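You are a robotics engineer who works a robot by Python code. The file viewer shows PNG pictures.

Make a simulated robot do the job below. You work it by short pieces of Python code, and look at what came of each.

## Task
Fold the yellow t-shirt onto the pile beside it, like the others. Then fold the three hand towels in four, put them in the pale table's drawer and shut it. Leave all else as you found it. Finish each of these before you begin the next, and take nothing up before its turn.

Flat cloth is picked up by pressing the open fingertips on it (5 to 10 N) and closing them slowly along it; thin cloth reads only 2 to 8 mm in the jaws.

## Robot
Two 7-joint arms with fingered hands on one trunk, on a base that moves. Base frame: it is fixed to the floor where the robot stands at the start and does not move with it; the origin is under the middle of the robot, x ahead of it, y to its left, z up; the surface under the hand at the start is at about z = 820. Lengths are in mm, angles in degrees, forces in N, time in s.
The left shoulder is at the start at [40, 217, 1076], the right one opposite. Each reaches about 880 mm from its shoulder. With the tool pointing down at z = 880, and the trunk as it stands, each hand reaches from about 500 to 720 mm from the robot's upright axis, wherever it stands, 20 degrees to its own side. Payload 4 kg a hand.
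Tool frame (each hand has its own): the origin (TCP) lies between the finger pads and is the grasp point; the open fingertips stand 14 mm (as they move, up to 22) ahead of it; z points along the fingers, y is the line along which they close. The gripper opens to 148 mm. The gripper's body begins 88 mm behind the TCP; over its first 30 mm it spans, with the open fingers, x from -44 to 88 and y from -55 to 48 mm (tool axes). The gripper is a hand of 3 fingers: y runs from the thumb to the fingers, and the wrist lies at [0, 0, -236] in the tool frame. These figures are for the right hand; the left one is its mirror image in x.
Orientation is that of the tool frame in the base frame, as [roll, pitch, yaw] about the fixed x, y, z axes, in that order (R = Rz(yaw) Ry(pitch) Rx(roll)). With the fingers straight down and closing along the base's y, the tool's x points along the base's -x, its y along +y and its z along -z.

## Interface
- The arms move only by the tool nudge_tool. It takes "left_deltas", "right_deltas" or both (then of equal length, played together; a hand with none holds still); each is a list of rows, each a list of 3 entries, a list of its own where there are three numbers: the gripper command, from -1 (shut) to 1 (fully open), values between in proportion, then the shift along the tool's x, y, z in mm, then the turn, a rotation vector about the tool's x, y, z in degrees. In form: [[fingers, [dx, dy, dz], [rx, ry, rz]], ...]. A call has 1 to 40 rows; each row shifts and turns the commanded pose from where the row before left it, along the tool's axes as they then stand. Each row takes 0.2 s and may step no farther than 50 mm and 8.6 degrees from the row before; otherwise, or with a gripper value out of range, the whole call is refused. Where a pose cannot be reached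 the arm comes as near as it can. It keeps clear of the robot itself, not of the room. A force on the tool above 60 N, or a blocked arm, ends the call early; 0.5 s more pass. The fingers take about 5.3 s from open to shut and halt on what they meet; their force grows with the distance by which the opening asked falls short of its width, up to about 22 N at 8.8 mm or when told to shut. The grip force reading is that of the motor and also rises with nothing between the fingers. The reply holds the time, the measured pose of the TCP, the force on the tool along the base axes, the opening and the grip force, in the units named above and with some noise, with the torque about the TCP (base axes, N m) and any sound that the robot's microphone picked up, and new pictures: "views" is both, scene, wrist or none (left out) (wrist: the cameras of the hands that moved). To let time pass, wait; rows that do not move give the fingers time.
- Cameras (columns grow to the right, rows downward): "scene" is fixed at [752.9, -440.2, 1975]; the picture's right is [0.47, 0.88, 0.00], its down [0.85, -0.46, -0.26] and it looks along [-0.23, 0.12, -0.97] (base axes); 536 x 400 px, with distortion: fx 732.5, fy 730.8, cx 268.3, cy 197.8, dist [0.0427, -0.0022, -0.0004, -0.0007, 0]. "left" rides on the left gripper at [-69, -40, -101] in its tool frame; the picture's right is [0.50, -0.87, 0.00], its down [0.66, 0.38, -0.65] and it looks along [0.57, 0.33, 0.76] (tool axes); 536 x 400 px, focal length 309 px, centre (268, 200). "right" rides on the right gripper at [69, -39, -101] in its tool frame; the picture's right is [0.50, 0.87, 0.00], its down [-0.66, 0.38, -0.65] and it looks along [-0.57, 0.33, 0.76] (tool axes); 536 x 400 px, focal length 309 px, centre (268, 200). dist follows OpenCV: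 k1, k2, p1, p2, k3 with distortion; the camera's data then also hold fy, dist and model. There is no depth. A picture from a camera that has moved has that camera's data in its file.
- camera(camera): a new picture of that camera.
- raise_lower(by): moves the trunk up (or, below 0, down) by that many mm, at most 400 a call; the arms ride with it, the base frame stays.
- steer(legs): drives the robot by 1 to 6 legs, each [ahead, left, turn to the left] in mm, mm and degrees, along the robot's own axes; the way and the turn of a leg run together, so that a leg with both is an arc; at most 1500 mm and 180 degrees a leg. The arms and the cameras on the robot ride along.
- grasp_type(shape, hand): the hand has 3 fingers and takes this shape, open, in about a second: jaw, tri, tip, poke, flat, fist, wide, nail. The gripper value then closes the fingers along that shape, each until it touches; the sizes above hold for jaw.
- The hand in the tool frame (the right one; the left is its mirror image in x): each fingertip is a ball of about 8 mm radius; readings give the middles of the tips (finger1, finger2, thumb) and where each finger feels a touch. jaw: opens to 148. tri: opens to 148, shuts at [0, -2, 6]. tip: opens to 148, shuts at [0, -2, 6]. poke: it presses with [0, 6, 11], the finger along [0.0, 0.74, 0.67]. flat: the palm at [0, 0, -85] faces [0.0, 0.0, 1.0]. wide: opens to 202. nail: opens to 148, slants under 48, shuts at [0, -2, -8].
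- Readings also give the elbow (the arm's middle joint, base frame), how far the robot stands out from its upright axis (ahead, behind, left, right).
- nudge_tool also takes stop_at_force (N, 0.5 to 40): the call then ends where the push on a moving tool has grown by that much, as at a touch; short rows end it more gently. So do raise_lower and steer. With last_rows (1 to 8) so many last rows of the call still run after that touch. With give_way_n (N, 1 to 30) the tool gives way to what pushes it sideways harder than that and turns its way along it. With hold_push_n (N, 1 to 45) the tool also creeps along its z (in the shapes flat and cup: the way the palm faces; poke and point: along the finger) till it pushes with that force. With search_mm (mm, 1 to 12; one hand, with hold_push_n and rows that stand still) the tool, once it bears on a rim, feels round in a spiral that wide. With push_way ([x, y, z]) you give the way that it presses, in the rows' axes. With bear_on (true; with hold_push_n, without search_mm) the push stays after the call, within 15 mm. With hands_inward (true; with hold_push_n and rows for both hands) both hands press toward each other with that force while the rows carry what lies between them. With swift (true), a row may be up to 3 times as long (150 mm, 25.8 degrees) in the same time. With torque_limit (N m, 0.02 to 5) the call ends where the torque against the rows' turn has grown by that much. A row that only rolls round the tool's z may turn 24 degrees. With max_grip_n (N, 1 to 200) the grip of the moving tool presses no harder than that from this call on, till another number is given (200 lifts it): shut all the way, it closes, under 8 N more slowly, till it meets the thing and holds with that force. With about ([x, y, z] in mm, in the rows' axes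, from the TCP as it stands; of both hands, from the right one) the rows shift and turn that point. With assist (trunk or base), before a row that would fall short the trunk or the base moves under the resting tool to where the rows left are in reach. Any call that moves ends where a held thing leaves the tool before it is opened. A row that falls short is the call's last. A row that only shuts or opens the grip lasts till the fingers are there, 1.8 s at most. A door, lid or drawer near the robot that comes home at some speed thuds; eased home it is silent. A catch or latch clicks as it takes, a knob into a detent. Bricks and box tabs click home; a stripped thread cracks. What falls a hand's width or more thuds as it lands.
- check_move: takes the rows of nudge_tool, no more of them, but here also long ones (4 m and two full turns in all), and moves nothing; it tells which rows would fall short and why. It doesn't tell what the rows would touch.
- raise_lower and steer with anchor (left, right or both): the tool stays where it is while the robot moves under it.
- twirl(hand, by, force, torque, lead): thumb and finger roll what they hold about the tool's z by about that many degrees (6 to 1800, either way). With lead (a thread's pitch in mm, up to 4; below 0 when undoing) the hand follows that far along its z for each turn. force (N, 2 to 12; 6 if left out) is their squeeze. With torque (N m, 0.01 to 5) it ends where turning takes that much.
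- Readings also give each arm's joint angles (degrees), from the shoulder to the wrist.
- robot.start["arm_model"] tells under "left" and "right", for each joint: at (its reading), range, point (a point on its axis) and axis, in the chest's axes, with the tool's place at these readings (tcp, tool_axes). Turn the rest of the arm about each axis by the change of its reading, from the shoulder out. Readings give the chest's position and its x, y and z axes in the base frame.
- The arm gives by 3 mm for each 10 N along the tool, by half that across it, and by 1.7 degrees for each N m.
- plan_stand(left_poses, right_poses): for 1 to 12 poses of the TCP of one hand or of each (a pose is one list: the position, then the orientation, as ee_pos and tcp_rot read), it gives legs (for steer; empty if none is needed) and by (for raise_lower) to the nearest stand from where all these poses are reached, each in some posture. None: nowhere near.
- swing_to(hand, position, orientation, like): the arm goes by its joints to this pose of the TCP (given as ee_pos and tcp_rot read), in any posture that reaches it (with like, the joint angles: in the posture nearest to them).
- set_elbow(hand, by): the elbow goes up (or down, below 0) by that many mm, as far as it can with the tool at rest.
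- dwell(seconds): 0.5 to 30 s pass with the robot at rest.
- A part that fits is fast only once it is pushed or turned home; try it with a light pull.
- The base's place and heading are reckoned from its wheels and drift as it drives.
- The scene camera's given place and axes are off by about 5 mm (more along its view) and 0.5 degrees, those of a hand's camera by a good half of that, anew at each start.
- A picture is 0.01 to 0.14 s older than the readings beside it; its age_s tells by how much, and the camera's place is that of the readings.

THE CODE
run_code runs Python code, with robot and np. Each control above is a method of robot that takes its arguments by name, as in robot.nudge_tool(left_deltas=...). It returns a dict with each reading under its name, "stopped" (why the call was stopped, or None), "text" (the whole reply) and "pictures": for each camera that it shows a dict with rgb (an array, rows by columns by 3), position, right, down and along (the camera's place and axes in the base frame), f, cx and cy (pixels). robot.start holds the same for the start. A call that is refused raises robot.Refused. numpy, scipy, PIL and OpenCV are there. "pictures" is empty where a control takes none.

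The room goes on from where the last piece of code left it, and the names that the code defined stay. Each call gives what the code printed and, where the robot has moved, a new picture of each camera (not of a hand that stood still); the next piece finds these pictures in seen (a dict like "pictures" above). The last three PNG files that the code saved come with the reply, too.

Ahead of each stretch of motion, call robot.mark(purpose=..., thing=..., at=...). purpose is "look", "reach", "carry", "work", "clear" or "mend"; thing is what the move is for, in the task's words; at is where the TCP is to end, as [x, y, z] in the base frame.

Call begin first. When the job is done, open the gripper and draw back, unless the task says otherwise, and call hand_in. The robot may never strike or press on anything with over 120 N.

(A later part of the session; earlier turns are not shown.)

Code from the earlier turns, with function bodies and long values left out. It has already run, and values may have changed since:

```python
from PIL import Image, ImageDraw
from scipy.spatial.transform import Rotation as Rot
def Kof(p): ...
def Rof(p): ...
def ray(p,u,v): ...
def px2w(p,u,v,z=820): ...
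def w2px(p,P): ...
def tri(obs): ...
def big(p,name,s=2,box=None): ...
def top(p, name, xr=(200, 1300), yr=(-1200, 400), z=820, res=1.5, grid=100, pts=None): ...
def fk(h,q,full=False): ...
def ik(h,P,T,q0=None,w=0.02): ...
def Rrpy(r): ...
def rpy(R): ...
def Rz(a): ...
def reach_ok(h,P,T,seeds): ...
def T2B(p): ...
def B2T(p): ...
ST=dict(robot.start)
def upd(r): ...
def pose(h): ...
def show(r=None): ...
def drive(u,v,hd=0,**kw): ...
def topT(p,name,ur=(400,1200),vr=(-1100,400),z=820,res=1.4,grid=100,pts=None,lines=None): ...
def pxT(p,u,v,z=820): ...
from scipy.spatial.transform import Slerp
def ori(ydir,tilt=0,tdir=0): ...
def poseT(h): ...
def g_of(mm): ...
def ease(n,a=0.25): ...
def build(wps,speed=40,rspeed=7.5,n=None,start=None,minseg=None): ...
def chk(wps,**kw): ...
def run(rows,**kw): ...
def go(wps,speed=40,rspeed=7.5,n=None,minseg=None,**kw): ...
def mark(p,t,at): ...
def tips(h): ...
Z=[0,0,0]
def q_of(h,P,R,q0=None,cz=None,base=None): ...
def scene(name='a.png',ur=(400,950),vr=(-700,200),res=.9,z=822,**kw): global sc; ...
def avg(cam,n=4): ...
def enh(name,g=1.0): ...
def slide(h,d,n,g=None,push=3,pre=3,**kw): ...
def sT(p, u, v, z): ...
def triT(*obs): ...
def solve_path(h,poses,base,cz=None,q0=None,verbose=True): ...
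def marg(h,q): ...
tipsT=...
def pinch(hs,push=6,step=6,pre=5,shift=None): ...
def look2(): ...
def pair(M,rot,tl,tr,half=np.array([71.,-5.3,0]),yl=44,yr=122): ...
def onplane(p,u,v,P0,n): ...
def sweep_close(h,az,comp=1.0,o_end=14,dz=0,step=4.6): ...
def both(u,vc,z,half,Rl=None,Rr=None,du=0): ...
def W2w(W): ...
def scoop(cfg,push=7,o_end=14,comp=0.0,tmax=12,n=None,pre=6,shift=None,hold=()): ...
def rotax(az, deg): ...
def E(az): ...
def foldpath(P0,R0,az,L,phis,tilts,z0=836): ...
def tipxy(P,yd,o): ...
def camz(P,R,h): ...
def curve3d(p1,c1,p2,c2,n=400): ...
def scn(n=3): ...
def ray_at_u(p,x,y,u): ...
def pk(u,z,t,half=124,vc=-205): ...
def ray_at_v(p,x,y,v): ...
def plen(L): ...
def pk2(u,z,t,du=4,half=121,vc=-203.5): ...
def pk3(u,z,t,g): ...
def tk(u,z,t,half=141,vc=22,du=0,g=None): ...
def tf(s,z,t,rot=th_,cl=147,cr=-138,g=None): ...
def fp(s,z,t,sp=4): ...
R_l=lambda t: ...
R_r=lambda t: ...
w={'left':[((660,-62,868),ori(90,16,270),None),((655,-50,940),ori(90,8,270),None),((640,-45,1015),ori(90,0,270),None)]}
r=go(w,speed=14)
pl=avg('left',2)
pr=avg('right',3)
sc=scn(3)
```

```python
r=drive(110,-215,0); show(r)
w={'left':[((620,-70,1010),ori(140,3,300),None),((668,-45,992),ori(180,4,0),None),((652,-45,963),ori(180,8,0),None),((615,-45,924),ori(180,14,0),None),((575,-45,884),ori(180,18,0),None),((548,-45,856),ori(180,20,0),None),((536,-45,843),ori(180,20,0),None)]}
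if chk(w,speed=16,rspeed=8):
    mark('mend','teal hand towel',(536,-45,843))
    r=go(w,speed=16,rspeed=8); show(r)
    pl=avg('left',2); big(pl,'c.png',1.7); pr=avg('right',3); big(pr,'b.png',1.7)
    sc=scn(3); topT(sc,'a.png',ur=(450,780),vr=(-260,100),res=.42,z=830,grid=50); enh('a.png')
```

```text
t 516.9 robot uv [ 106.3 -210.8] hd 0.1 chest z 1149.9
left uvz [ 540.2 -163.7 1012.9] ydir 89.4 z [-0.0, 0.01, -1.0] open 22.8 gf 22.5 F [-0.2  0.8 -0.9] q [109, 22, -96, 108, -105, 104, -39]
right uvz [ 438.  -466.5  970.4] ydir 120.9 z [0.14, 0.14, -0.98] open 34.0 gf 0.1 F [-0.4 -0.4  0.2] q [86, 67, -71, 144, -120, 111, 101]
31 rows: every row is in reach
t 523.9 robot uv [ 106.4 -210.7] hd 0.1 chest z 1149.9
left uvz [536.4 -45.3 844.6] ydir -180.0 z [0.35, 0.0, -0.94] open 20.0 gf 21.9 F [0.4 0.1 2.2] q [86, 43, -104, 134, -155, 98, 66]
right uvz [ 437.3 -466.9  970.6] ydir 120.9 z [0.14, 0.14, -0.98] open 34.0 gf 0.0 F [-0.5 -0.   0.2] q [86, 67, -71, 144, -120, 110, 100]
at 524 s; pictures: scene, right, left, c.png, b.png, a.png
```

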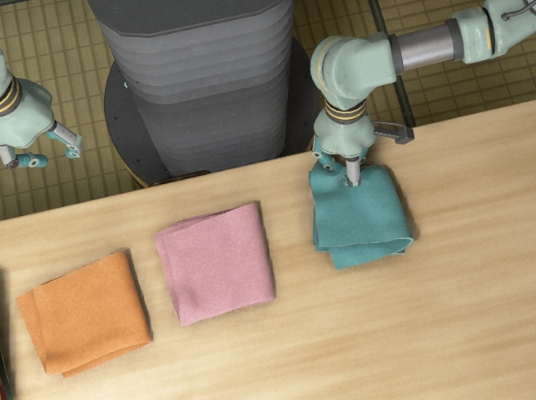

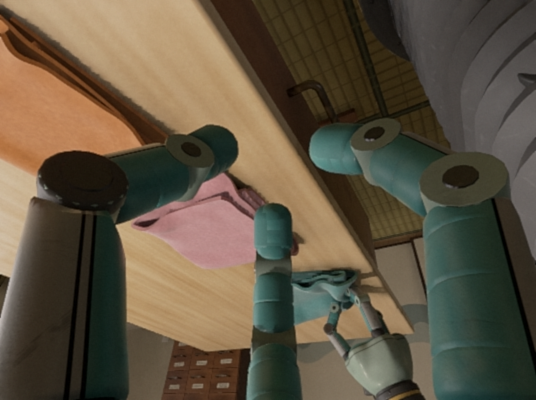

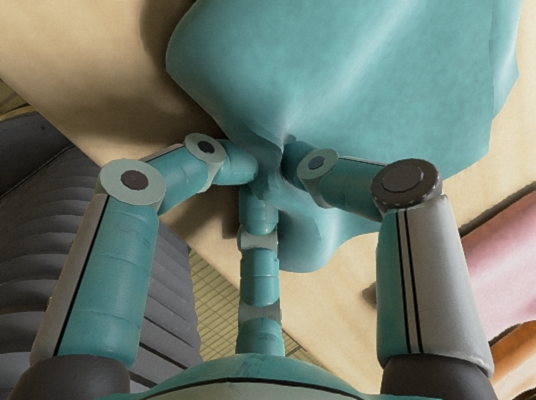

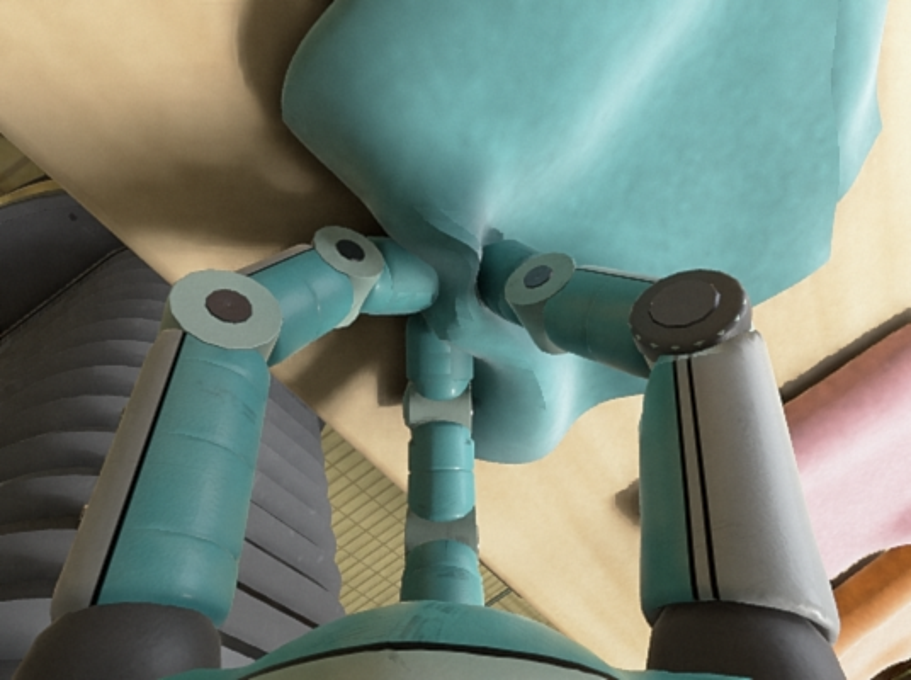

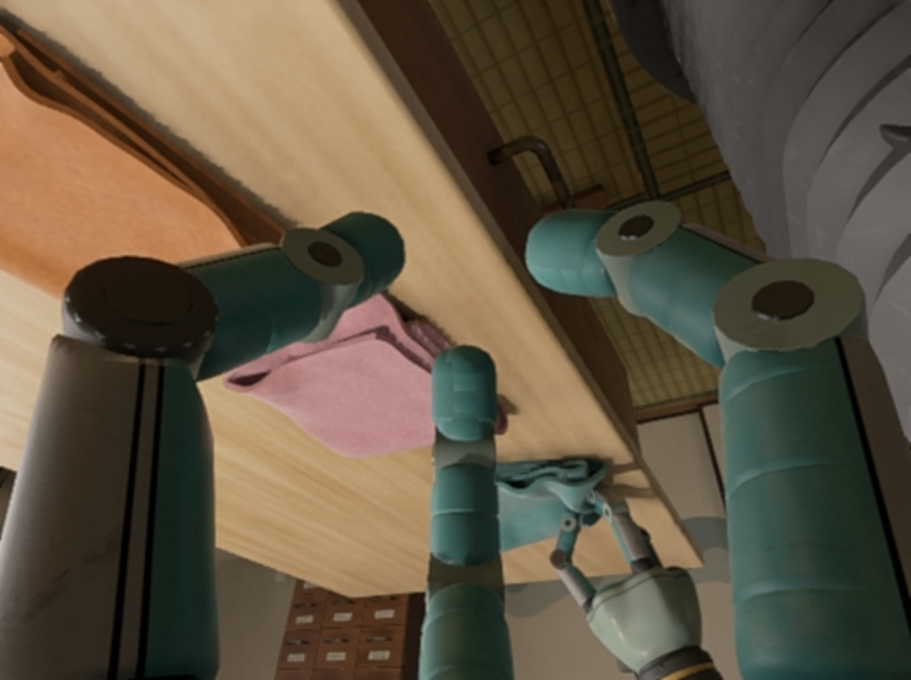

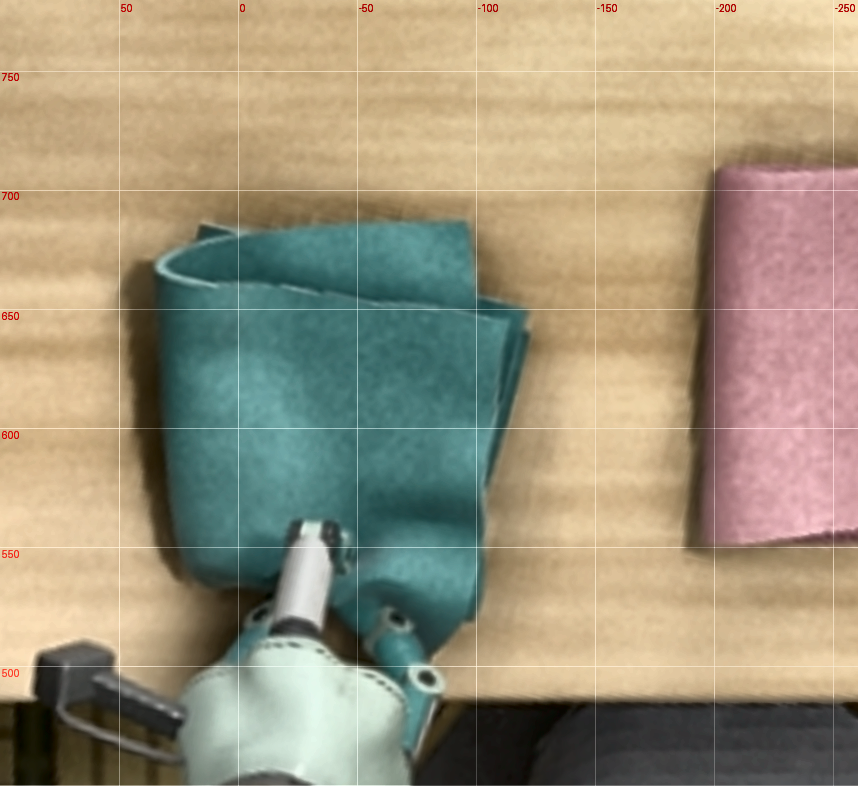

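```python
mark('clear','teal hand towel',(505,-40,930))
r=go({'left':[((524,-45,848),ori(180,18,0),g_of(52))]},n=7)
r=go({'left':[((518,-45,868),ori(180,16,0),g_of(60)),((500,-30,940),ori(180,14,0),g_of(64))]},speed=16); show(r)
pl=avg('left',2); big(pl,'c.png',1.7); pr=avg('right',3); big(pr,'b.png',4,(230,210,430,330))
sc=scn(3); topT(sc,'a.png',ur=(450,780),vr=(-260,100),res=.42,z=830,grid=50); enh('a.png')
```

```text
t 528.3 robot uv [ 106.4 -210.7] hd 0.1 chest z 1149.9
left uvz [500.2 -29.6 939.7] ydir 179.9 z [0.24, -0.0, -0.97] open 63.2 gf 0.1 F [-0.7  0.1 -0.9] q [97, 47, -94, 139, -134, 106, 59]
right uvz [ 437.4 -466.8  970.6] ydir 120.9 z [0.14, 0.14, -0.98] open 34.0 gf 0.1 F [0.3 0.2 0.2] q [86, 67, -71, 144, -120, 110, 100]
at 528 s; pictures: scene, left, c.png, b.png, a.png
```

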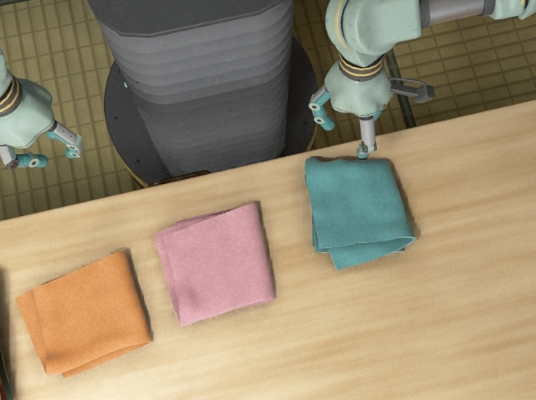

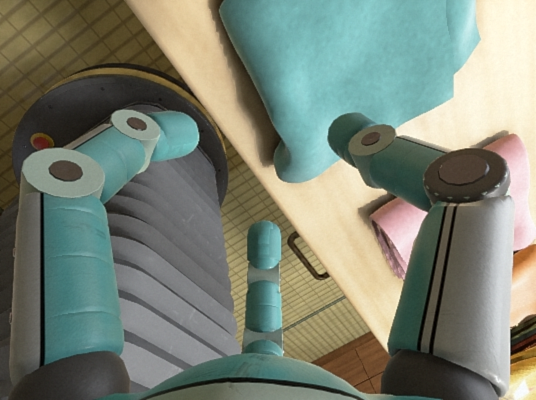

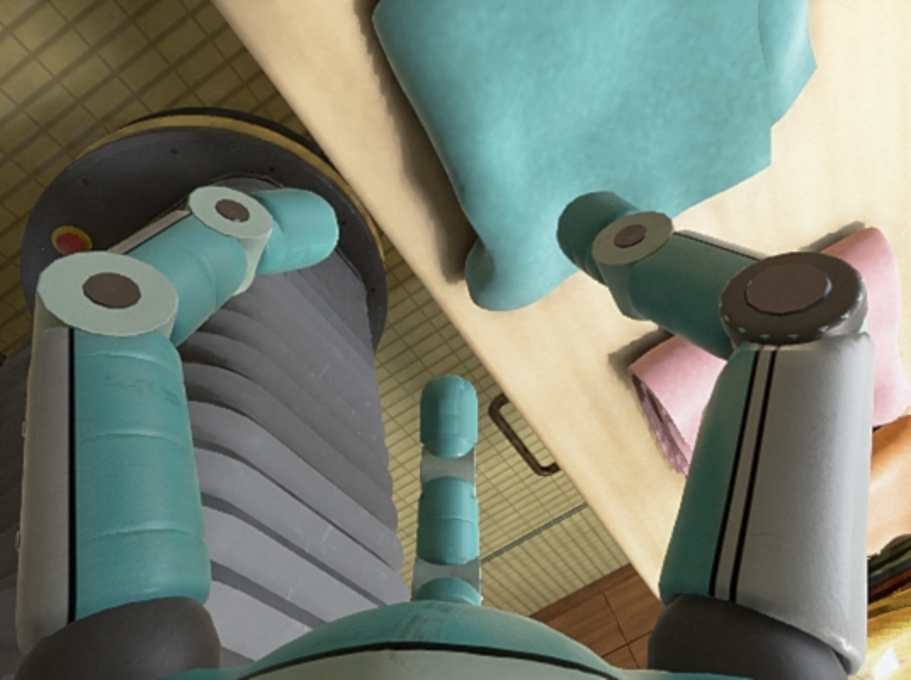

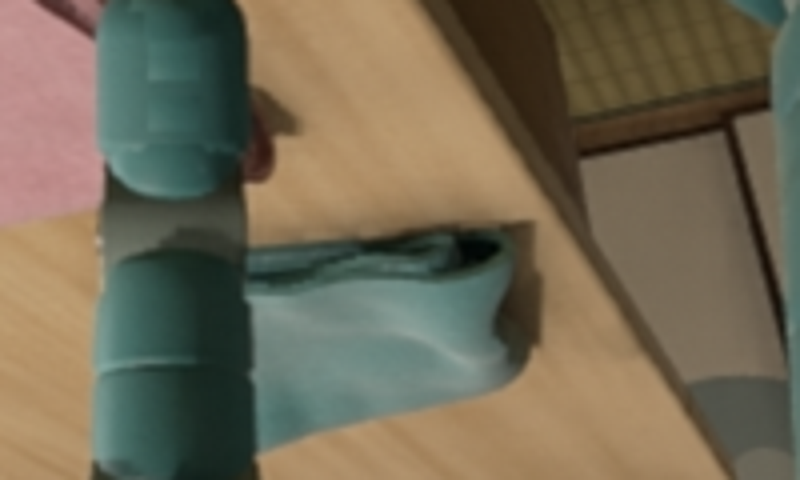

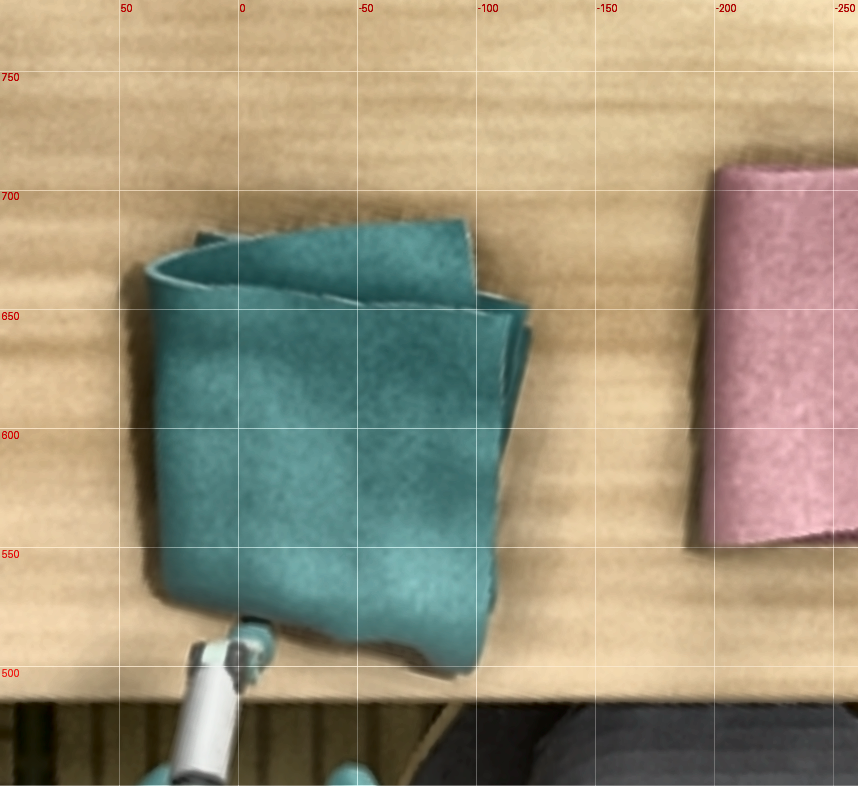

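```python
pl=avg('left',6); pr=avg('right',8); sc=scn(4)
def bright(p,g=0.6):
    q=dict(p); q['rgb']=np.clip(255*(p['rgb']/255.)**g,0,255).astype(np.uint8); return q
big(bright(pr,.55),'b.png',3.6,(190,0,450,280)); big(pl,'c.png',8,(260,210,360,300)); big(sc,'a.png',8,(130,150,240,210))
```

```text
at 528 s; pictures: b.png, c.png, a.png
```

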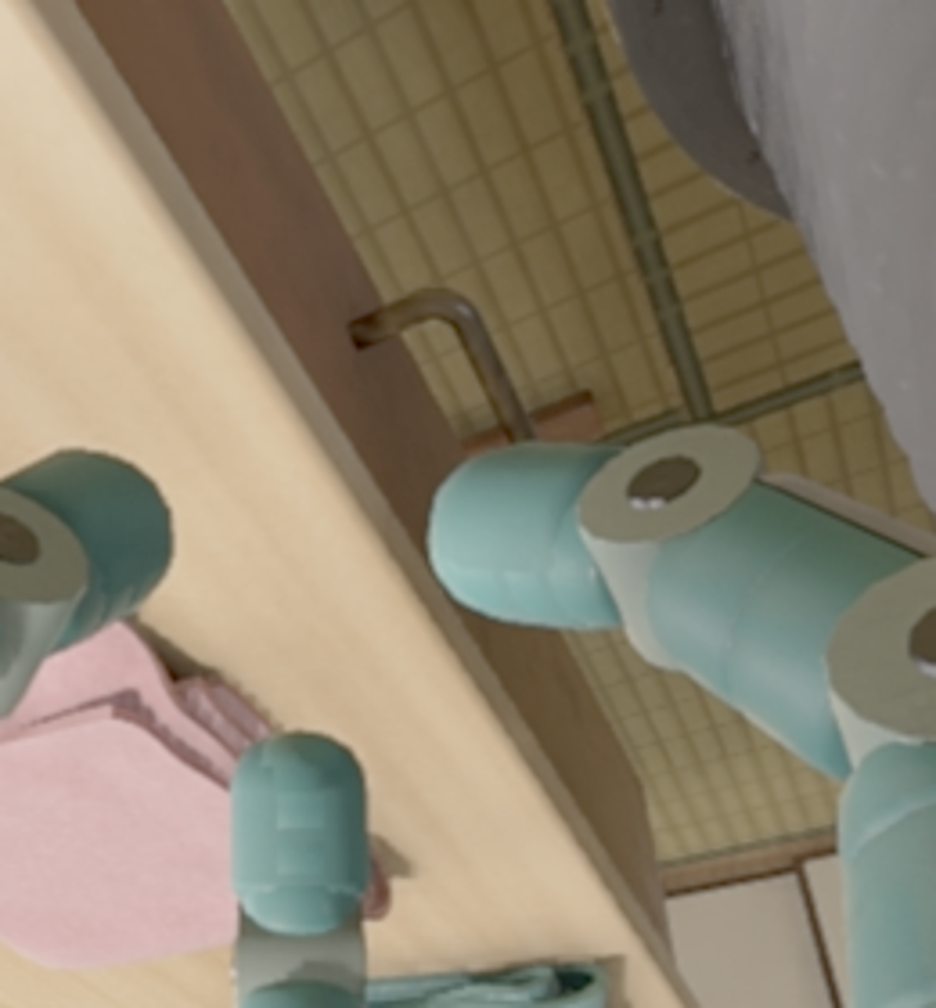

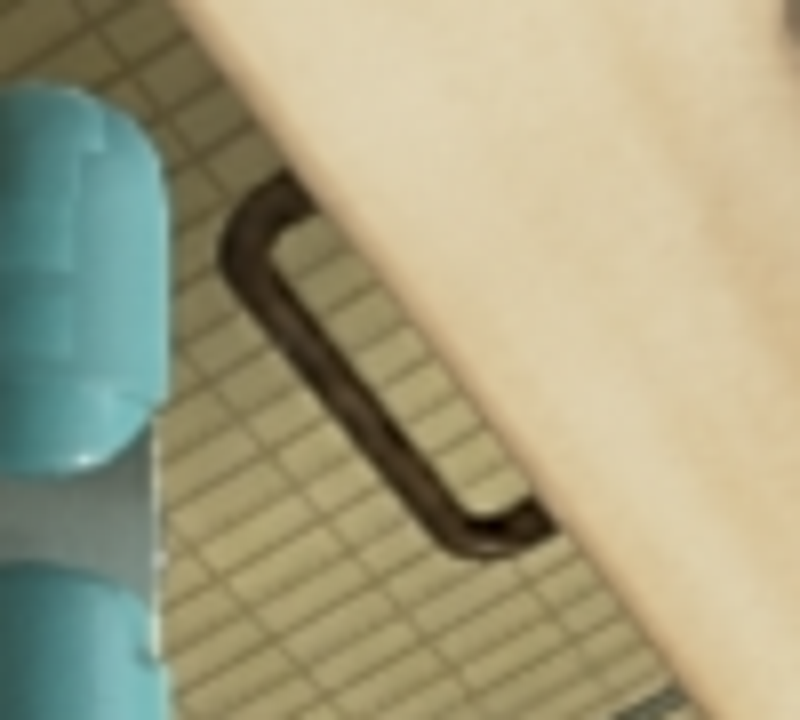

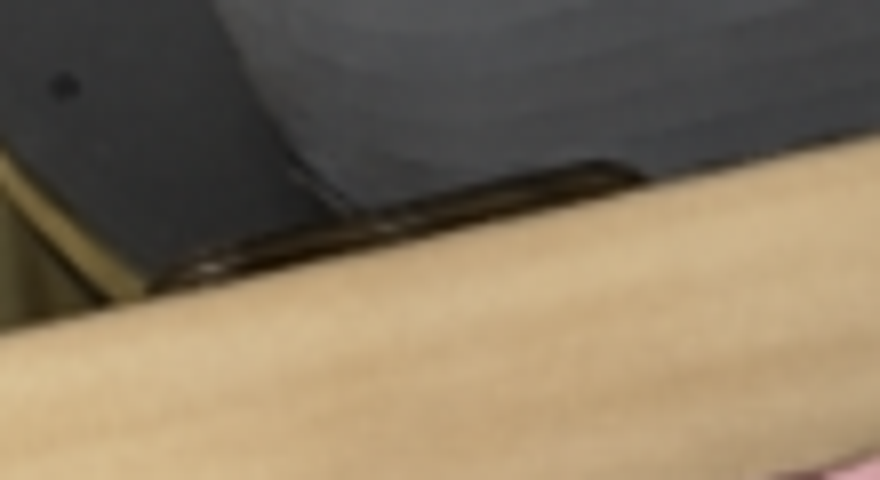

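```python
o_=.5
print('right bend',triT((pr,190+450/3.6-o_,305/3.6-o_),(pl,260+480/8-o_,210+535/8-o_)),triT((pr,190+450/3.6-o_,305/3.6-o_),(sc,130+190/8-o_,150+272/8-o_)))
print('left bend',triT((pl,260+245/8-o_,210+250/8-o_),(sc,130+600/8-o_,150+172/8-o_)))
cb=[(260+x/8-o_,210+y/8-o_) for x,y in [(250,275),(300,340),(360,415),(420,485),(455,525)]]
cr=[(190+x/3.6-o_,y/3.6-o_) for x,y in [(465,318),(480,350),(500,390),(520,435)]]
curve3d(pr,cr,pl,cb,200)
print('foot',[ray_at_v(pr,190+358/3.6-o_,333/3.6-o_,v) for v in (-360,-368)])
for u in (483,487,491):
    print(u,[np.round(ray_at_u(pr,190+x/3.6-o_,y/3.6-o_,u)).tolist() for x,y in [(228,0),(350,240),(580,660),(645,790),(668,945),(75,0),(300,350)]])
print('table edge',[np.round(pxT(pr,190+x/3.6,y/3.6,821)).tolist() for x,y in [(20,0),(240,330),(480,680)]])
```

```text
right bend (array([ 451.2, -363.1,  729.5]), np.float64(1.1)) (array([ 449.9, -359.4,  725.1]), np.float64(1.0))
left bend (array([ 449.5, -265.4,  728.2]), np.float64(0.7))
[319.  88.] [([448.0, -354.0, 725.0], 0.0)]
[323.  97.] [([448.0, -341.0, 726.0], 0.0)]
[328. 108.] [([448.0, -324.0, 726.0], 0.0)]
[334. 120.] [([448.0, -304.0, 728.0], 0.0)]
foot [array([ 484.2, -360. ,  715.9]), array([ 480. , -368. ,  730.2])]
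483 [[483.0, -454.0, 664.0], [483.0, -370.0, 671.0], [483.0, -106.0, 662.0], [483.0, 11.0, 671.0], [483.0, -4.0, 778.0], [483.0, -499.0, 782.0], [483.0, -397.0, 778.0]]
487 [[487.0, -450.0, 648.0], [487.0, -362.0, 656.0], [487.0, -88.0, 646.0], [487.0, 34.0, 655.0], [487.0, 18.0, 767.0], [487.0, -497.0, 771.0], [487.0, -391.0, 767.0]]
491 [[491.0, -446.0, 632.0], [491.0, -355.0, 640.0], [491.0, -70.0, 630.0], [491.0, 57.0, 639.0], [491.0, 40.0, 756.0], [491.0, -495.0, 760.0], [491.0, -385.0, 755.0]]
table edge [[478.0, -511.0, 821.0], [478.0, -432.0, 821.0], [475.0, -289.0, 821.0]]
at 528 s; pictures: none, as the robot has not moved
```

```python
Rh=ori(180,78,0)
pull=[(np.array([u,-313,729.]),Rh) for u in (400,456,380,300,205)]
for cz in (1150,1080,1000):
    print('cz',cz); solve_path('right',pull,(-12,-70,0),cz=cz)
print()
picks=[(np.array([645,-412,838.]),ori(98,18,278)),(np.array([630,-212,838.]),ori(90,18,270)),(np.array([530,-35,838.]),ori(180,18,0))]
places=[(np.array([365,-580,840.]),ori(90,5,270)),(np.array([365,-440,700.]),ori(90,18,270)),(np.array([365,-255,700.]),ori(90,18,270)),(np.array([365,-50,840.]),ori(270,5,90)),(np.array([365,-175,700.]),ori(270,18,90)),(np.array([320,-115,700.]),ori(180,8,0))]
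for cz in (1150,1080):
    print('cz',cz); solve_path('right',picks+places,(-12,-70,0),cz=cz)
```

```text
cz 1150
right [ 400. -313.  729.] [ -27    1    5  116 -162   14  -22] err 0.0 0.0 elbow [-107.3 -292.8  811.2]
right [ 456. -313.  729.] [ -18   -1    6  110 -162   19  -27] err 0.0 0.0 elbow [ -52.  -283.6  793.9]
right [ 380. -313.  729.] [ -30    1    4  117 -161   12  -21] err 0.0 0.0 elbow [-126.3 -295.8  819.5]
right [ 300. -313.  729.] [ -43    4    2  121 -160    0  -15] err 0.0 0.0 elbow [-196.6 -310.2  863.4]
right [ 205. -313.  729.] [ -57    6    0  121 -158  -17   -8] err 0.0 0.0 elbow [-260.1 -325.7  929.4]
cz 1080
right [ 400. -313.  729.] [ -25   -6   11  130 -162   34  -36] err 0.0 0.0 elbow [-100.2 -250.3  740. ]
right [ 456. -313.  729.] [ -15  -11   15  124 -162   40  -44] err 0.0 0.0 elbow [ -34.3 -224.5  725.4]
right [ 380. -313.  729.] [ -28  -11   15  132 -153   35  -48] err 0.0 0.0 elbow [-113.8 -224.   749.1]
right [ 300. -313.  729.] [ -42  -13   18  136 -130   30  -65] err 0.0 0.0 elbow [-188.9 -208.3  796.3]
right [ 205. -313.  729.] [ -57  -21   25  136  -92   37 -104] err 0.0 0.0 elbow [-244.9 -165.3  868.2]
cz 1000
right [ 400. -313.  729.] [ -16  -21   25  142 -162   61  -58] err 9.7 1.1 elbow [ -39.2 -167.1  660.8]
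right [ 456. -313.  729.] [  -7  -21   28  135 -162   64  -62] err 9.4 3.0 elbow [  14.7 -167.   654.5]
right [ 380. -313.  729.] [ -20  -21   26  142 -156   58  -60] err 16.6 2.0 elbow [ -62.9 -166.   666.8]
right [ 300. -313.  729.] [ -38  -21   27  142 -126   44  -75] err 31.8 4.6 elbow [-161.8 -166.4  711.2]
right [ 205. -313.  729.] [ -64  -12   18  142  -77   25 -108] err 29.1 4.3 elbow [-281.1 -216.8  817.2]

cz 1150
right [ 645. -412.  838.] [  84   25  -97   47 -136  101   75] err 0.0 0.0 elbow [ 369.6 -412.  1112.5]
right [ 630. -212.  838.] [  84    4  -98   40 -138  111   92] err 0.0 0.0 elbow [ 392.3 -278.6 1108.6]
right [530. -35. 838.] [  87    7 -103   89 -137   89   61] err 0.0 0.0 elbow [ 393.8 -299.  1128.5]
right [ 365. -580.  840.] [  88   82 -103  106 -127   93   87] err 0.0 0.0 elbow [ 107.  -641.9 1143.6]
right [ 365. -440.  700.] [  71   56 -112  112 -152   93  130] err 0.0 0.0 elbow [ 241.4 -571.  1070. ]
right [ 365. -255.  700.] [  69   30 -108  111 -153  108  145] err 0.0 0.0 elbow [ 335.6 -440.3 1026.9]
right [365. -50. 840.] [ 106    6 -125  114 -104   57   -2] err 0.1 0.0 elbow [ 384.3 -296.8 1237.7]
right [ 365. -175.  700.] [  83   34 -128  114 -128   43  -11] err 0.0 0.0 elbow [ 339.7 -468.6 1093.5]
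right [ 320. -115.  700.] [  67   19 -111  121 -161   98   81] err 0.0 0.0 elbow [ 350.8 -377.7 1004.5]
cz 1080
right [ 645. -412.  838.] [  91   27  -97   50 -137  109   71] err 0.0 0.0 elbow [ 368.3 -421.1 1083. ]
right [ 630. -212.  838.] [  90    5  -95   44 -141  120   87] err 0.0 0.0 elbow [ 394.8 -289.2 1078.9]
right [530. -35. 838.] [  96    7 -102   91 -130   92   59] err 0.0 0.0 elbow [ 393.  -302.  1113.8]
right [ 365. -580.  840.] [ 119   82 -124  107 -125  104   82] err 0.0 0.0 elbow [  99.8 -642.9 1103.2]
right [ 365. -440.  700.] [  98   53 -136  120 -138   85  139] err 0.0 0.0 elbow [ 264.  -564.5 1094.3]
right [ 365. -255.  700.] [  89   27 -122  119 -135   96  157] err 0.0 0.0 elbow [ 366.2 -424.9 1062.5]
right [365. -50. 840.] [ 113    9 -118  116  -96   63   -9] err 0.0 0.0 elbow [ 369.5 -313.9 1212. ]
right [ 365. -175.  700.] [  90   37 -125  122 -122   50  -14] err 0.0 0.0 elbow [ 334.2 -485.6 1067.7]
right [ 320. -115.  700.] [  76   19 -108  128 -153  101   83] err 0.0 0.0 elbow [ 371.1 -375.6  989.6]
at 528 s; pictures: none, as the robot has not moved
```

```python
def seq(h,poses,base,cz,n=6,q0=None):
    out=[];q=q0
    for (P0,R0),(P1,R1) in zip(poses[:-1],poses[1:]):
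        sl=Slerp([0,1],Rot.from_matrix([R0,R1]))
        for t in np.linspace(0,1,n+1)[1:]:
            q,e,a,el=q_of(h,P0+(P1-P0)*t,sl(t).as_matrix(),q,cz,base)
        print(h,P1,np.round(q).astype(int),round(e,1),round(a,1),'elbow',np.round(el))
    return q
Pr,Rr=poseT('right')
for base in [(-12,-70,0),(-40,-20,0)]:
  for tilt in (60,):
    for cz in (1150,1050):
        print(base,tilt,cz)
        P0=Pr+np.array([base[0]-106,base[1]+211,cz-1150])
        seq('right',[(P0,Rr)]+[(np.array([u,-313,z]),ori(180,tilt,0)) for u,z in ((400,760.),(454,724),(330,724),(205,724))],base,cz)
print('fingers on top')
for base in [(-12,-70,0)]:
    for cz in (1150,1050):
        P0=Pr+np.array([base[0]-106,base[1]+211,cz-1150])
        seq('right',[(P0,Rr),(P0+[30,0,-80],ori(240,15,0))]+[(np.array([u,-313,z]),ori(0,35,0)) for u,z in ((420,770.),(454,724),(330,724),(205,724))],base,cz)
```

```text
(-12, -70, 0) 60 1150
right [ 400. -313.  760.] [ -17  -21   29  129 -162   64  -65] 15.8 5.3 elbow [ -46. -168.  812.]
right [ 454 -313  724] [  -8  -21   31  116 -162   58  -68] 14.1 5.1 elbow [   6. -168.  805.]
right [ 330 -313  724] [ -29  -21   25  132 -162   57  -60] 0.2 0.1 elbow [-111. -166.  834.]
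right [ 205 -313  724] [ -52  -21   25  135 -133   43  -73] 0.0 0.0 elbow [-225. -165.  915.]
(-12, -70, 0) 60 1050
right [ 400. -313.  760.] [ -14  -21   35  142 -162   79  -66] 36.7 11.0 elbow [ -32. -172.  708.]
right [ 454 -313  724] [  -8  -20   33  129 -162   70  -68] 33.9 11.5 elbow [   8. -173.  703.]
right [ 330 -313  724] [ -25  -21   29  142 -162   69  -62] 33.1 5.0 elbow [ -95. -168.  727.]
right [ 205 -313  724] [ -56  -21   28  142 -123   44  -77] 41.6 6.1 elbow [-242. -167.  834.]
(-40, -20, 0) 60 1150
right [ 400. -313.  760.] [ -11  -12   32  124 -162   67  -60] 13.7 4.8 elbow [ -44. -175.  792.]
right [ 454 -313  724] [  -4  -11   30  111 -162   60  -61] 12.0 4.5 elbow [   2. -181.  789.]
right [ 330 -313  724] [ -17  -20   37  128 -161   69  -69] 0.0 0.0 elbow [ -81. -127.  810.]
right [ 205 -313  724] [ -40  -21   39  133 -136   59  -76] 0.0 0.0 elbow [-203. -124.  867.]
(-40, -20, 0) 60 1050
right [ 400. -313.  760.] [ -14   11   25  137 -162   75  -34] 30.2 9.6 elbow [ -57. -319.  700.]
right [ 454 -313  724] [  -7   10   20  124 -162   67  -36] 28.1 9.9 elbow [ -15. -309.  693.]
right [ 330 -313  724] [ -20  -11   36  142 -162   79  -56] 16.5 4.8 elbow [ -96. -185.  701.]
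right [ 205 -313  724] [ -37  -21   49  142 -133   72  -77] 35.9 5.0 elbow [-191. -125.  759.]
fingers on top
right [ 349.4 -325.8  890.6] [  78   63  -84  142 -145  108  -15] 8.7 1.2 elbow [ 219. -595. 1115.]
right [ 420. -313.  770.] [  89   54 -124  127 -162   69 -106] 26.6 9.1 elbow [ 265. -564. 1132.]
right [ 454 -313  724] [  81   49 -122  115 -162   62 -106] 24.3 8.9 elbow [ 280. -545. 1099.]
right [ 330 -313  724] [ -20   49   -6  132 -162   71 -170] 46.3 15.4 elbow [ -28. -557.  913.]
right [ 205 -313  724] [ -56   41   11  142 -162   52 -170] 52.4 15.5 elbow [-182. -527.  976.]
right [ 349.4 -325.8  790.6] [  78   63  -84  142 -145  108  -15] 8.7 1.2 elbow [ 219. -595. 1015.]
right [ 420. -313.  770.] [ 108   53 -132  141 -162   78 -100] 10.9 3.3 elbow [ 261. -562. 1107.]
right [ 454 -313  724] [ 100   50 -131  130 -162   71 -100] 12.7 4.3 elbow [ 280. -550. 1079.]
right [ 330 -313  724] [  85   66 -113  142 -162   79 -116] 48.3 11.1 elbow [ 200. -607. 1025.]
right [ 205 -313  724] [ -59   40   14  142 -162   45 -170] 100.6 15.2 elbow [-191. -525.  884.]
at 528 s; pictures: none, as the robot has not moved
```

```python
for base in [(-170,-70,0),(-230,-70,0)]:
  for tilt in (25,35):
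    for cz in (1150,1060):
        print(base,tilt,cz)
        P0=Pr+np.array([base[0]-106,base[1]+211,cz-1150])
        seq('right',[(P0,Rr)]+[(np.array([u,-313,z]),ori(120,tilt,0)) for u,z in ((420,780.),(453,722),(330,722),(195,722))],base,cz)
```

```text
(-170, -70, 0) 25 1150
right [ 420. -313.  780.] [  90   40 -122   96 -137   57  120] 0.0 0.0 elbow [ 168. -497. 1139.]
right [ 453 -313  722] [  81   34 -118   81 -134   50  115] 0.0 0.0 elbow [ 181. -469. 1091.]
right [ 330 -313  722] [  86   42 -130  111 -159   59  141] 0.0 0.0 elbow [ 154. -513. 1115.]
right [ 195 -313  722] [  82   53 -126  129 -162   70  136] 24.3 8.2 elbow [ 105. -562. 1104.]
(-170, -70, 0) 25 1060
right [ 420. -313.  780.] [  86   46  -97  102 -140   80  100] 0.0 0.0 elbow [ 145. -526. 1041.]
right [ 453 -313  722] [  81   41  -99   90 -139   71   99] 0.0 0.0 elbow [ 161. -501. 1010.]
right [ 330 -313  722] [  90   50 -116  120 -151   73  124] 0.0 0.0 elbow [ 127. -546. 1050.]
right [ 195 -313  722] [  98   54 -132  142 -162   79  139] 13.7 3.7 elbow [ 104. -566. 1075.]
(-170, -70, 0) 35 1150
right [ 420. -313.  780.] [  86   43 -119  103 -159   60  132] 0.0 0.0 elbow [ 154. -513. 1118.]
right [ 453 -313  722] [  77   38 -116   88 -157   51  131] 0.0 0.0 elbow [ 166. -486. 1073.]
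right [ 330 -313  722] [  83   46 -124  110 -162   59  137] 18.0 6.7 elbow [ 139. -528. 1102.]
right [ 195 -313  722] [  15   65  -46  129 -162   70   96] 43.8 14.9 elbow [ -64. -605.  987.]
(-170, -70, 0) 35 1060
right [ 420. -313.  780.] [  92   47 -110  110 -151   71  119] 0.0 0.0 elbow [ 138. -534. 1061.]
right [ 453 -313  722] [  83   43 -107   98 -152   63  118] 0.0 0.0 elbow [ 153. -513. 1019.]
right [ 330 -313  722] [  98   47 -131  123 -162   67  141] 8.2 2.9 elbow [ 135. -537. 1080.]
right [ 195 -313  722] [  90   63 -119  142 -162   79  128] 35.7 10.6 elbow [  59. -598. 1049.]
(-230, -70, 0) 25 1150
right [ 420. -313.  780.] [  89   33 -120   80 -124   52  107] 0.0 0.0 elbow [ 129. -464. 1130.]
right [ 453 -313  722] [  80   26 -118   62 -116   45   99] 0.0 0.0 elbow [ 142. -423. 1082.]
right [ 330 -313  722] [  85   39 -126   98 -147   53  131] 0.0 0.0 elbow [ 108. -494. 1110.]
right [ 195 -313  722] [  85   47 -130  122 -162   66  140] 11.6 4.1 elbow [  72. -538. 1113.]
(-230, -70, 0) 25 1060
right [ 420. -313.  780.] [  84   39  -93   86 -136   78   90] 0.0 0.0 elbow [ 110. -493. 1031.]
right [ 453 -313  722] [  79   34  -94   72 -133   69   87] 0.0 0.0 elbow [ 125. -461.  998.]
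right [ 330 -313  722] [  86   46 -109  106 -144   71  113] 0.0 0.0 elbow [  83. -528. 1035.]
right [ 195 -313  722] [  99   50 -133  135 -162   75  141] 0.1 0.0 elbow [  63. -549. 1082.]
(-230, -70, 0) 35 1150
right [ 420. -313.  780.] [  82   39 -111   88 -149   55  120] 0.0 0.0 elbow [ 109. -490. 1099.]
right [ 453 -313  722] [  74   32 -108   71 -145   46  115] 0.0 0.0 elbow [ 120. -454. 1053.]
right [ 330 -313  722] [  83   41 -125  101 -162   55  141] 7.0 2.7 elbow [ 100. -503. 1100.]
right [ 195 -313  722] [  75   56 -113  121 -162   65  127] 32.5 11.6 elbow [  27. -571. 1081.]
(-230, -70, 0) 35 1060
right [ 420. -313.  780.] [  91   42 -108   95 -142   64  111] 0.0 0.0 elbow [ 102. -507. 1057.]
right [ 453 -313  722] [  82   37 -105   82 -142   57  109] 0.0 0.0 elbow [ 117. -480. 1014.]
right [ 330 -313  722] [  93   45 -125  113 -160   64  136] 0.0 0.0 elbow [  87. -525. 1061.]
right [ 195 -313  722] [  98   54 -128  134 -162   74  136] 22.5 7.3 elbow [  44. -566. 1075.]
at 528 s; pictures: none, as the robot has not moved
```

```python
mark('reach',"pale table's drawer",(452,-313,722))
r=drive(-195,-70,0); show(r)
r=upd(robot.raise_lower(by=-80)); show(r)
w={'right':[((330,-315,850),ori(120,22,0),g_of(46)),((425,-313,778),ori(120,25,0),g_of(46))]}
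if chk(w,speed=30):
    r=go(w,speed=30); show(r)
pr2=avg('right',5); pl2=avg('left',5); sc=scn(3)
big(bright(pr2,.6),'b.png',1.8); big(bright(pl2,.7),'c.png',1.8)
```

```text
STOPPED stopped in leg 1: the robot was blocked (the scanner: something stands in the base's way); the commanded pose is now the measured one
t 535.0 robot uv [-177.3  -77.9] hd -0.4 chest z 1149.9
left uvz [215.6 105.5 939.7] ydir 179.7 z [0.24, -0.0, -0.97] open 63.5 gf 0.0 F [-0.7 -0.1 -0.1] q [97, 47, -94, 139, -134, 106, 59]
right uvz [ 150.9 -331.3  970.6] ydir 120.6 z [0.14, 0.14, -0.98] open 34.0 gf 0.0 F [-0.5 -0.6  0.7] q [86, 67, -71, 144, -120, 110, 100]
t 536.4 robot uv [-177.3  -77.9] hd -0.4 chest z 1070.9
left uvz [215.9 104.8 861.5] ydir 179.7 z [0.24, -0.0, -0.97] open 63.5 gf 0.2 F [-0.5  0.4  0. ] q [97, 47, -94, 139, -134, 106, 58]
right uvz [ 151.4 -331.4  892.5] ydir 120.6 z [0.14, 0.14, -0.98] open 34.0 gf 0.1 F [-0.1 -0.1  0.4] q [86, 67, -71, 144, -120, 111, 100]
13 rows: every row is in reach
t 540.0 robot uv [-177.3  -77.9] hd -0.4 chest z 1070.8
left uvz [215.8 105.4 860.8] ydir 179.7 z [0.24, -0.0, -0.97] open 63.5 gf 0.0 F [-0.9 -0.1 -0.1] q [97, 47, -94, 139, -134, 106, 58]
right uvz [ 424.5 -312.6  776.9] ydir 117.9 z [0.42, -0.0, -0.91] open 45.5 gf 0.1 F [ 0.  -0.9  1.4] q [75, 43, -82, 99, -148, 90, 91]
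at 540 s; pictures: scene, right, left, b.png, c.png
```

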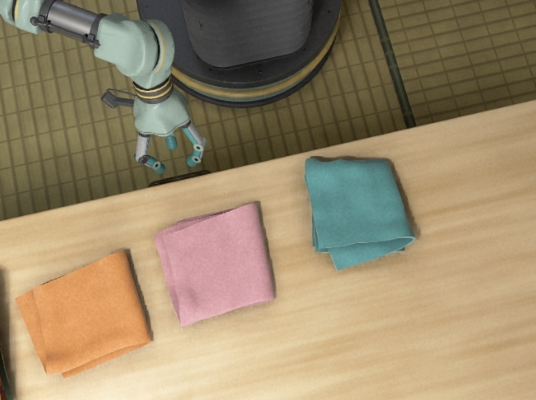

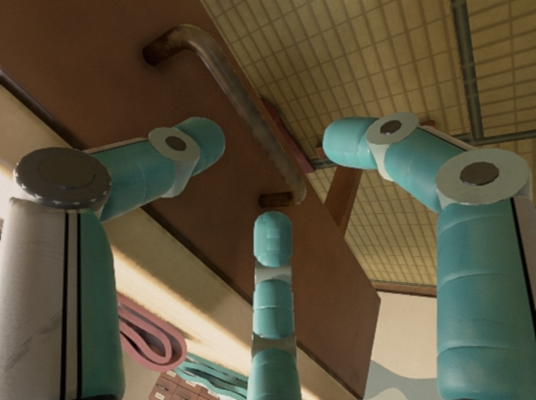

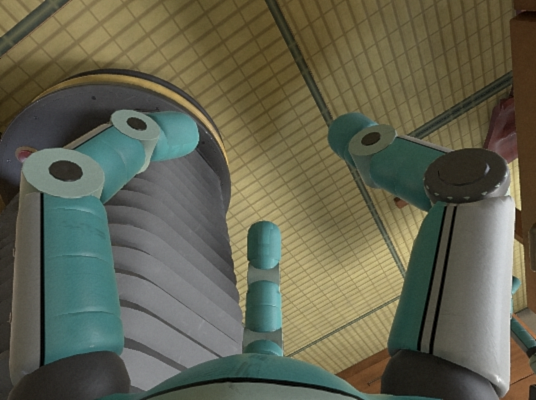

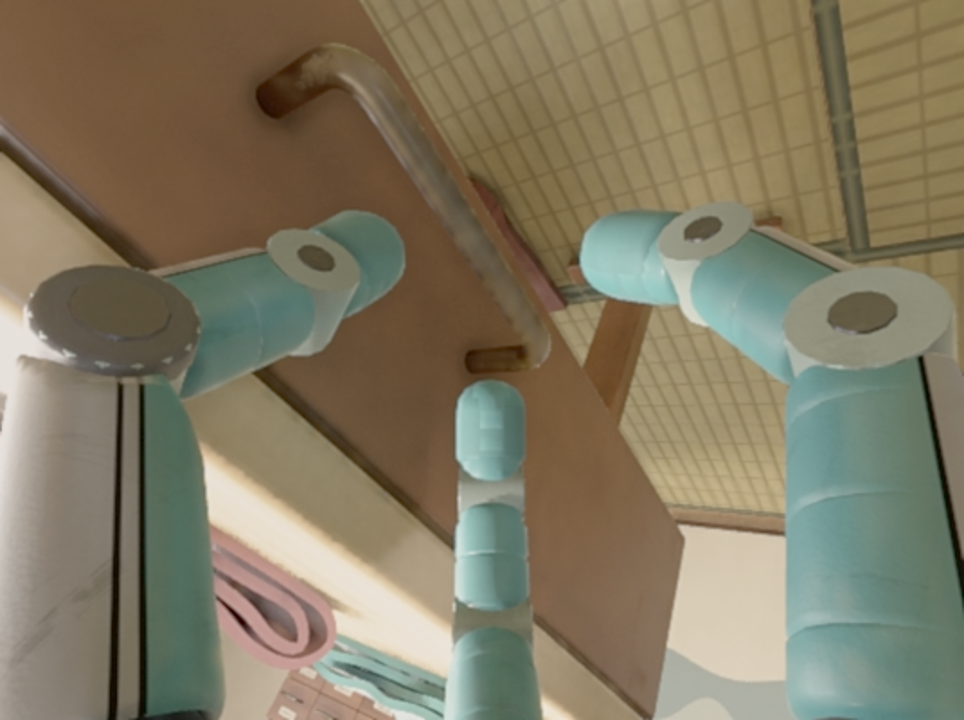

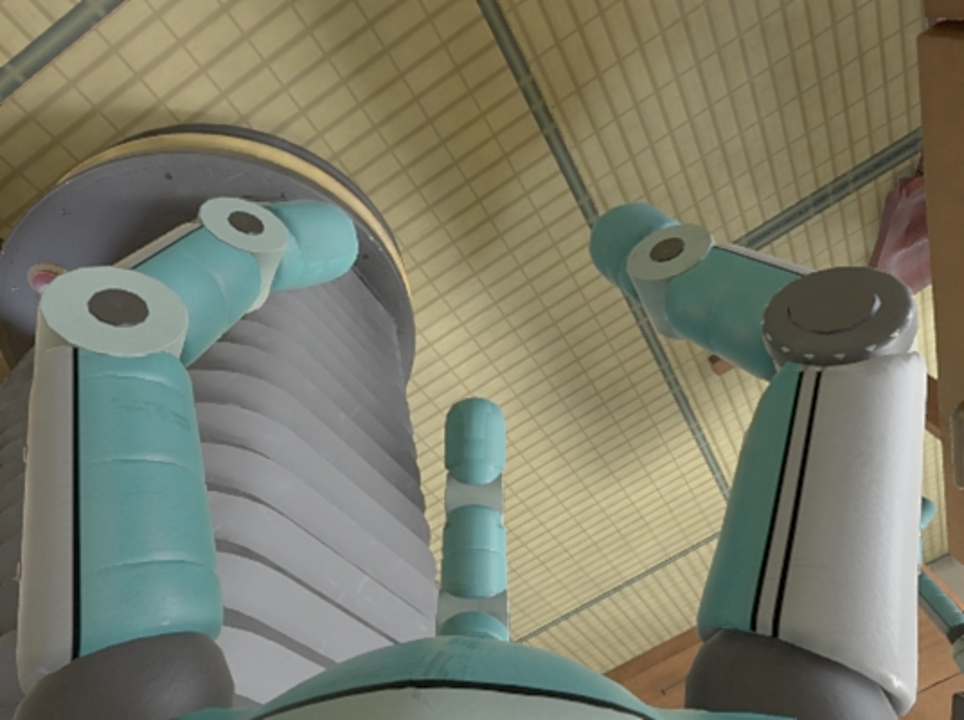

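```python
pts=[(372,85),(410,145),(450,205),(490,268),(520,315)]
for z in (724,727,730): print(z,[np.round(pxT(pr2,x/1.8-.3,y/1.8-.3,z),1).tolist()[:2] for x,y in pts],'feet',[np.round(pxT(pr2,x/1.8,y/1.8,z)).tolist()[:2] for x,y in [(268,100),(472,361)]])
print('left foot by both',triT((pr2,472/1.8,361/1.8),(pl2,533,238)))
print([np.round(ray_at_u(pr2,x/1.8,y/1.8,481)).tolist() for x,y in [(683,540),(648,716),(360,0),(0,125),(450,548),(450,560)]])
im=Image.fromarray(sc['rgb']).crop((120,120,230,200)).resize((880,640),Image.BICUBIC); d=ImageDraw.Draw(im)
for t in list(tipsT('right'))+[np.array([449,-313,727.]),np.array([449,-266,727.]),np.array([449,-360,727.])]:
    x,y=sT(sc,*t); x=(x+.5-120)*8; y=(y+.5-120)*8; d.ellipse([x-5,y-5,x+5,y+5],outline=(255,0,0))
im.save('a.png')
```

```text
724 [[457.0, -361.1], [457.3, -342.6], [457.0, -321.1], [457.3, -295.0], [457.5, -272.4]] feet [[495.0, -371.0], [494.0, -250.0]]
727 [[454.4, -361.6], [454.7, -343.5], [454.4, -322.5], [454.7, -297.1], [454.9, -275.0]] feet [[492.0, -371.0], [491.0, -254.0]]
730 [[451.8, -362.1], [452.1, -344.4], [451.8, -324.0], [452.1, -299.1], [452.3, -277.6]] feet [[488.0, -372.0], [487.0, -257.0]]
left foot by both (array([ 453.9, -277.9,  742.4]), np.float64(17.2))
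[[481.0, -12.0, 682.0], [481.0, -18.0, 795.0], [481.0, -377.0, 678.0], [481.0, -398.0, 794.0], [481.0, -232.0, 798.0], [481.0, -229.0, 801.0]]
at 540 s; pictures: a.png
```

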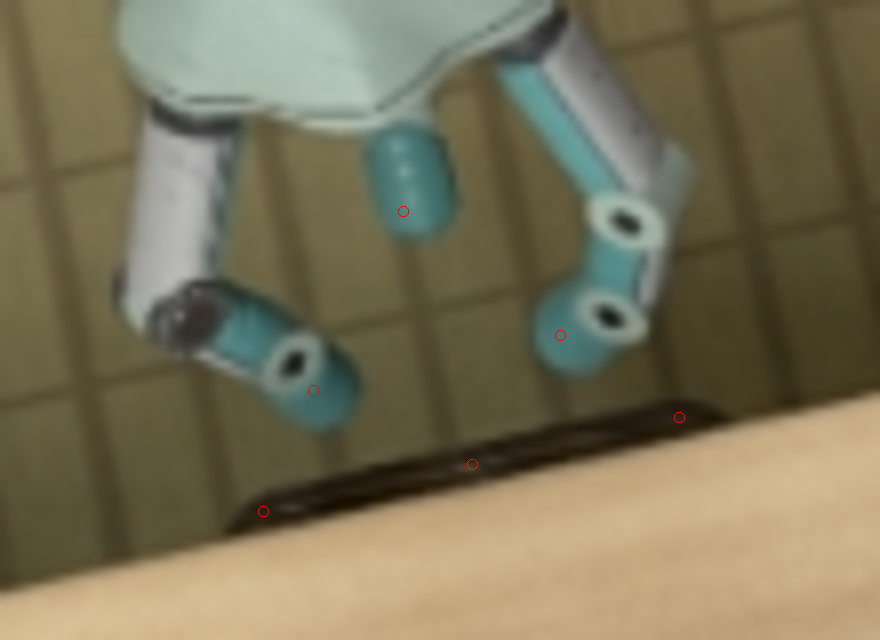

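```python
Rg=ori(121.5,25,0)
w={'right':[((443,-313,757),Rg,g_of(38)),((457.6,-313,726.2),Rg,g_of(38))]}
r=go(w,speed=8,stop_at_force=5); show(r)
if not r['stopped']:
    P,R=poseT('right'); d=(R.T@np.array([-2.4,0,-1.1])/3).tolist()
    r=run({'right':[[g_of(30),d,Z],[g_of(22),d,Z],[g_of(14),d,Z],[-1,Z,Z],[-1,Z,Z],[-1,Z,Z]]}); show(r)
print(ST.get('right_touch'),ST['right_fingertips'])
big(bright(avg('right',3),.6),'b.png',1.8)
```

```text
t 543.3 robot uv [-177.3  -77.9] hd -0.4 chest z 1070.8
left uvz [215.8 105.4 860.8] ydir 179.7 z [0.24, -0.0, -0.97] open 63.5 gf 0.1 F [-0.8 -0.   0. ] q [97, 47, -94, 139, -134, 106, 58]
right uvz [ 458.  -313.6  726.9] ydir 118.9 z [0.42, 0.0, -0.91] open 37.0 gf 0.1 F [ 0.8 -0.8  0.9] q [70, 38, -82, 87, -148, 82, 88]
t 546.0 robot uv [-177.3  -77.9] hd -0.4 chest z 1070.9
left uvz [215.7 105.9 860.7] ydir 179.7 z [0.24, -0.0, -0.97] open 63.5 gf 0.0 F [-0.9 -0.4  0. ] q [97, 47, -94, 139, -134, 106, 58]
right uvz [ 456.  -313.7  726. ] ydir 118.8 z [0.42, 0.0, -0.91] open 2.8 gf 0.0 F [ 3.7 -0.7  2.4] q [70, 39, -82, 88, -148, 82, 88]
[None, [-10.9, 11.8, -5.5], [5.2, -15.4, -6.8]] [[10.3, 6.4, 5.3], [-7.1, 3.7, 7.0], [0.4, -10.5, 7.1]]
at 546 s; pictures: scene, right, b.png
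```

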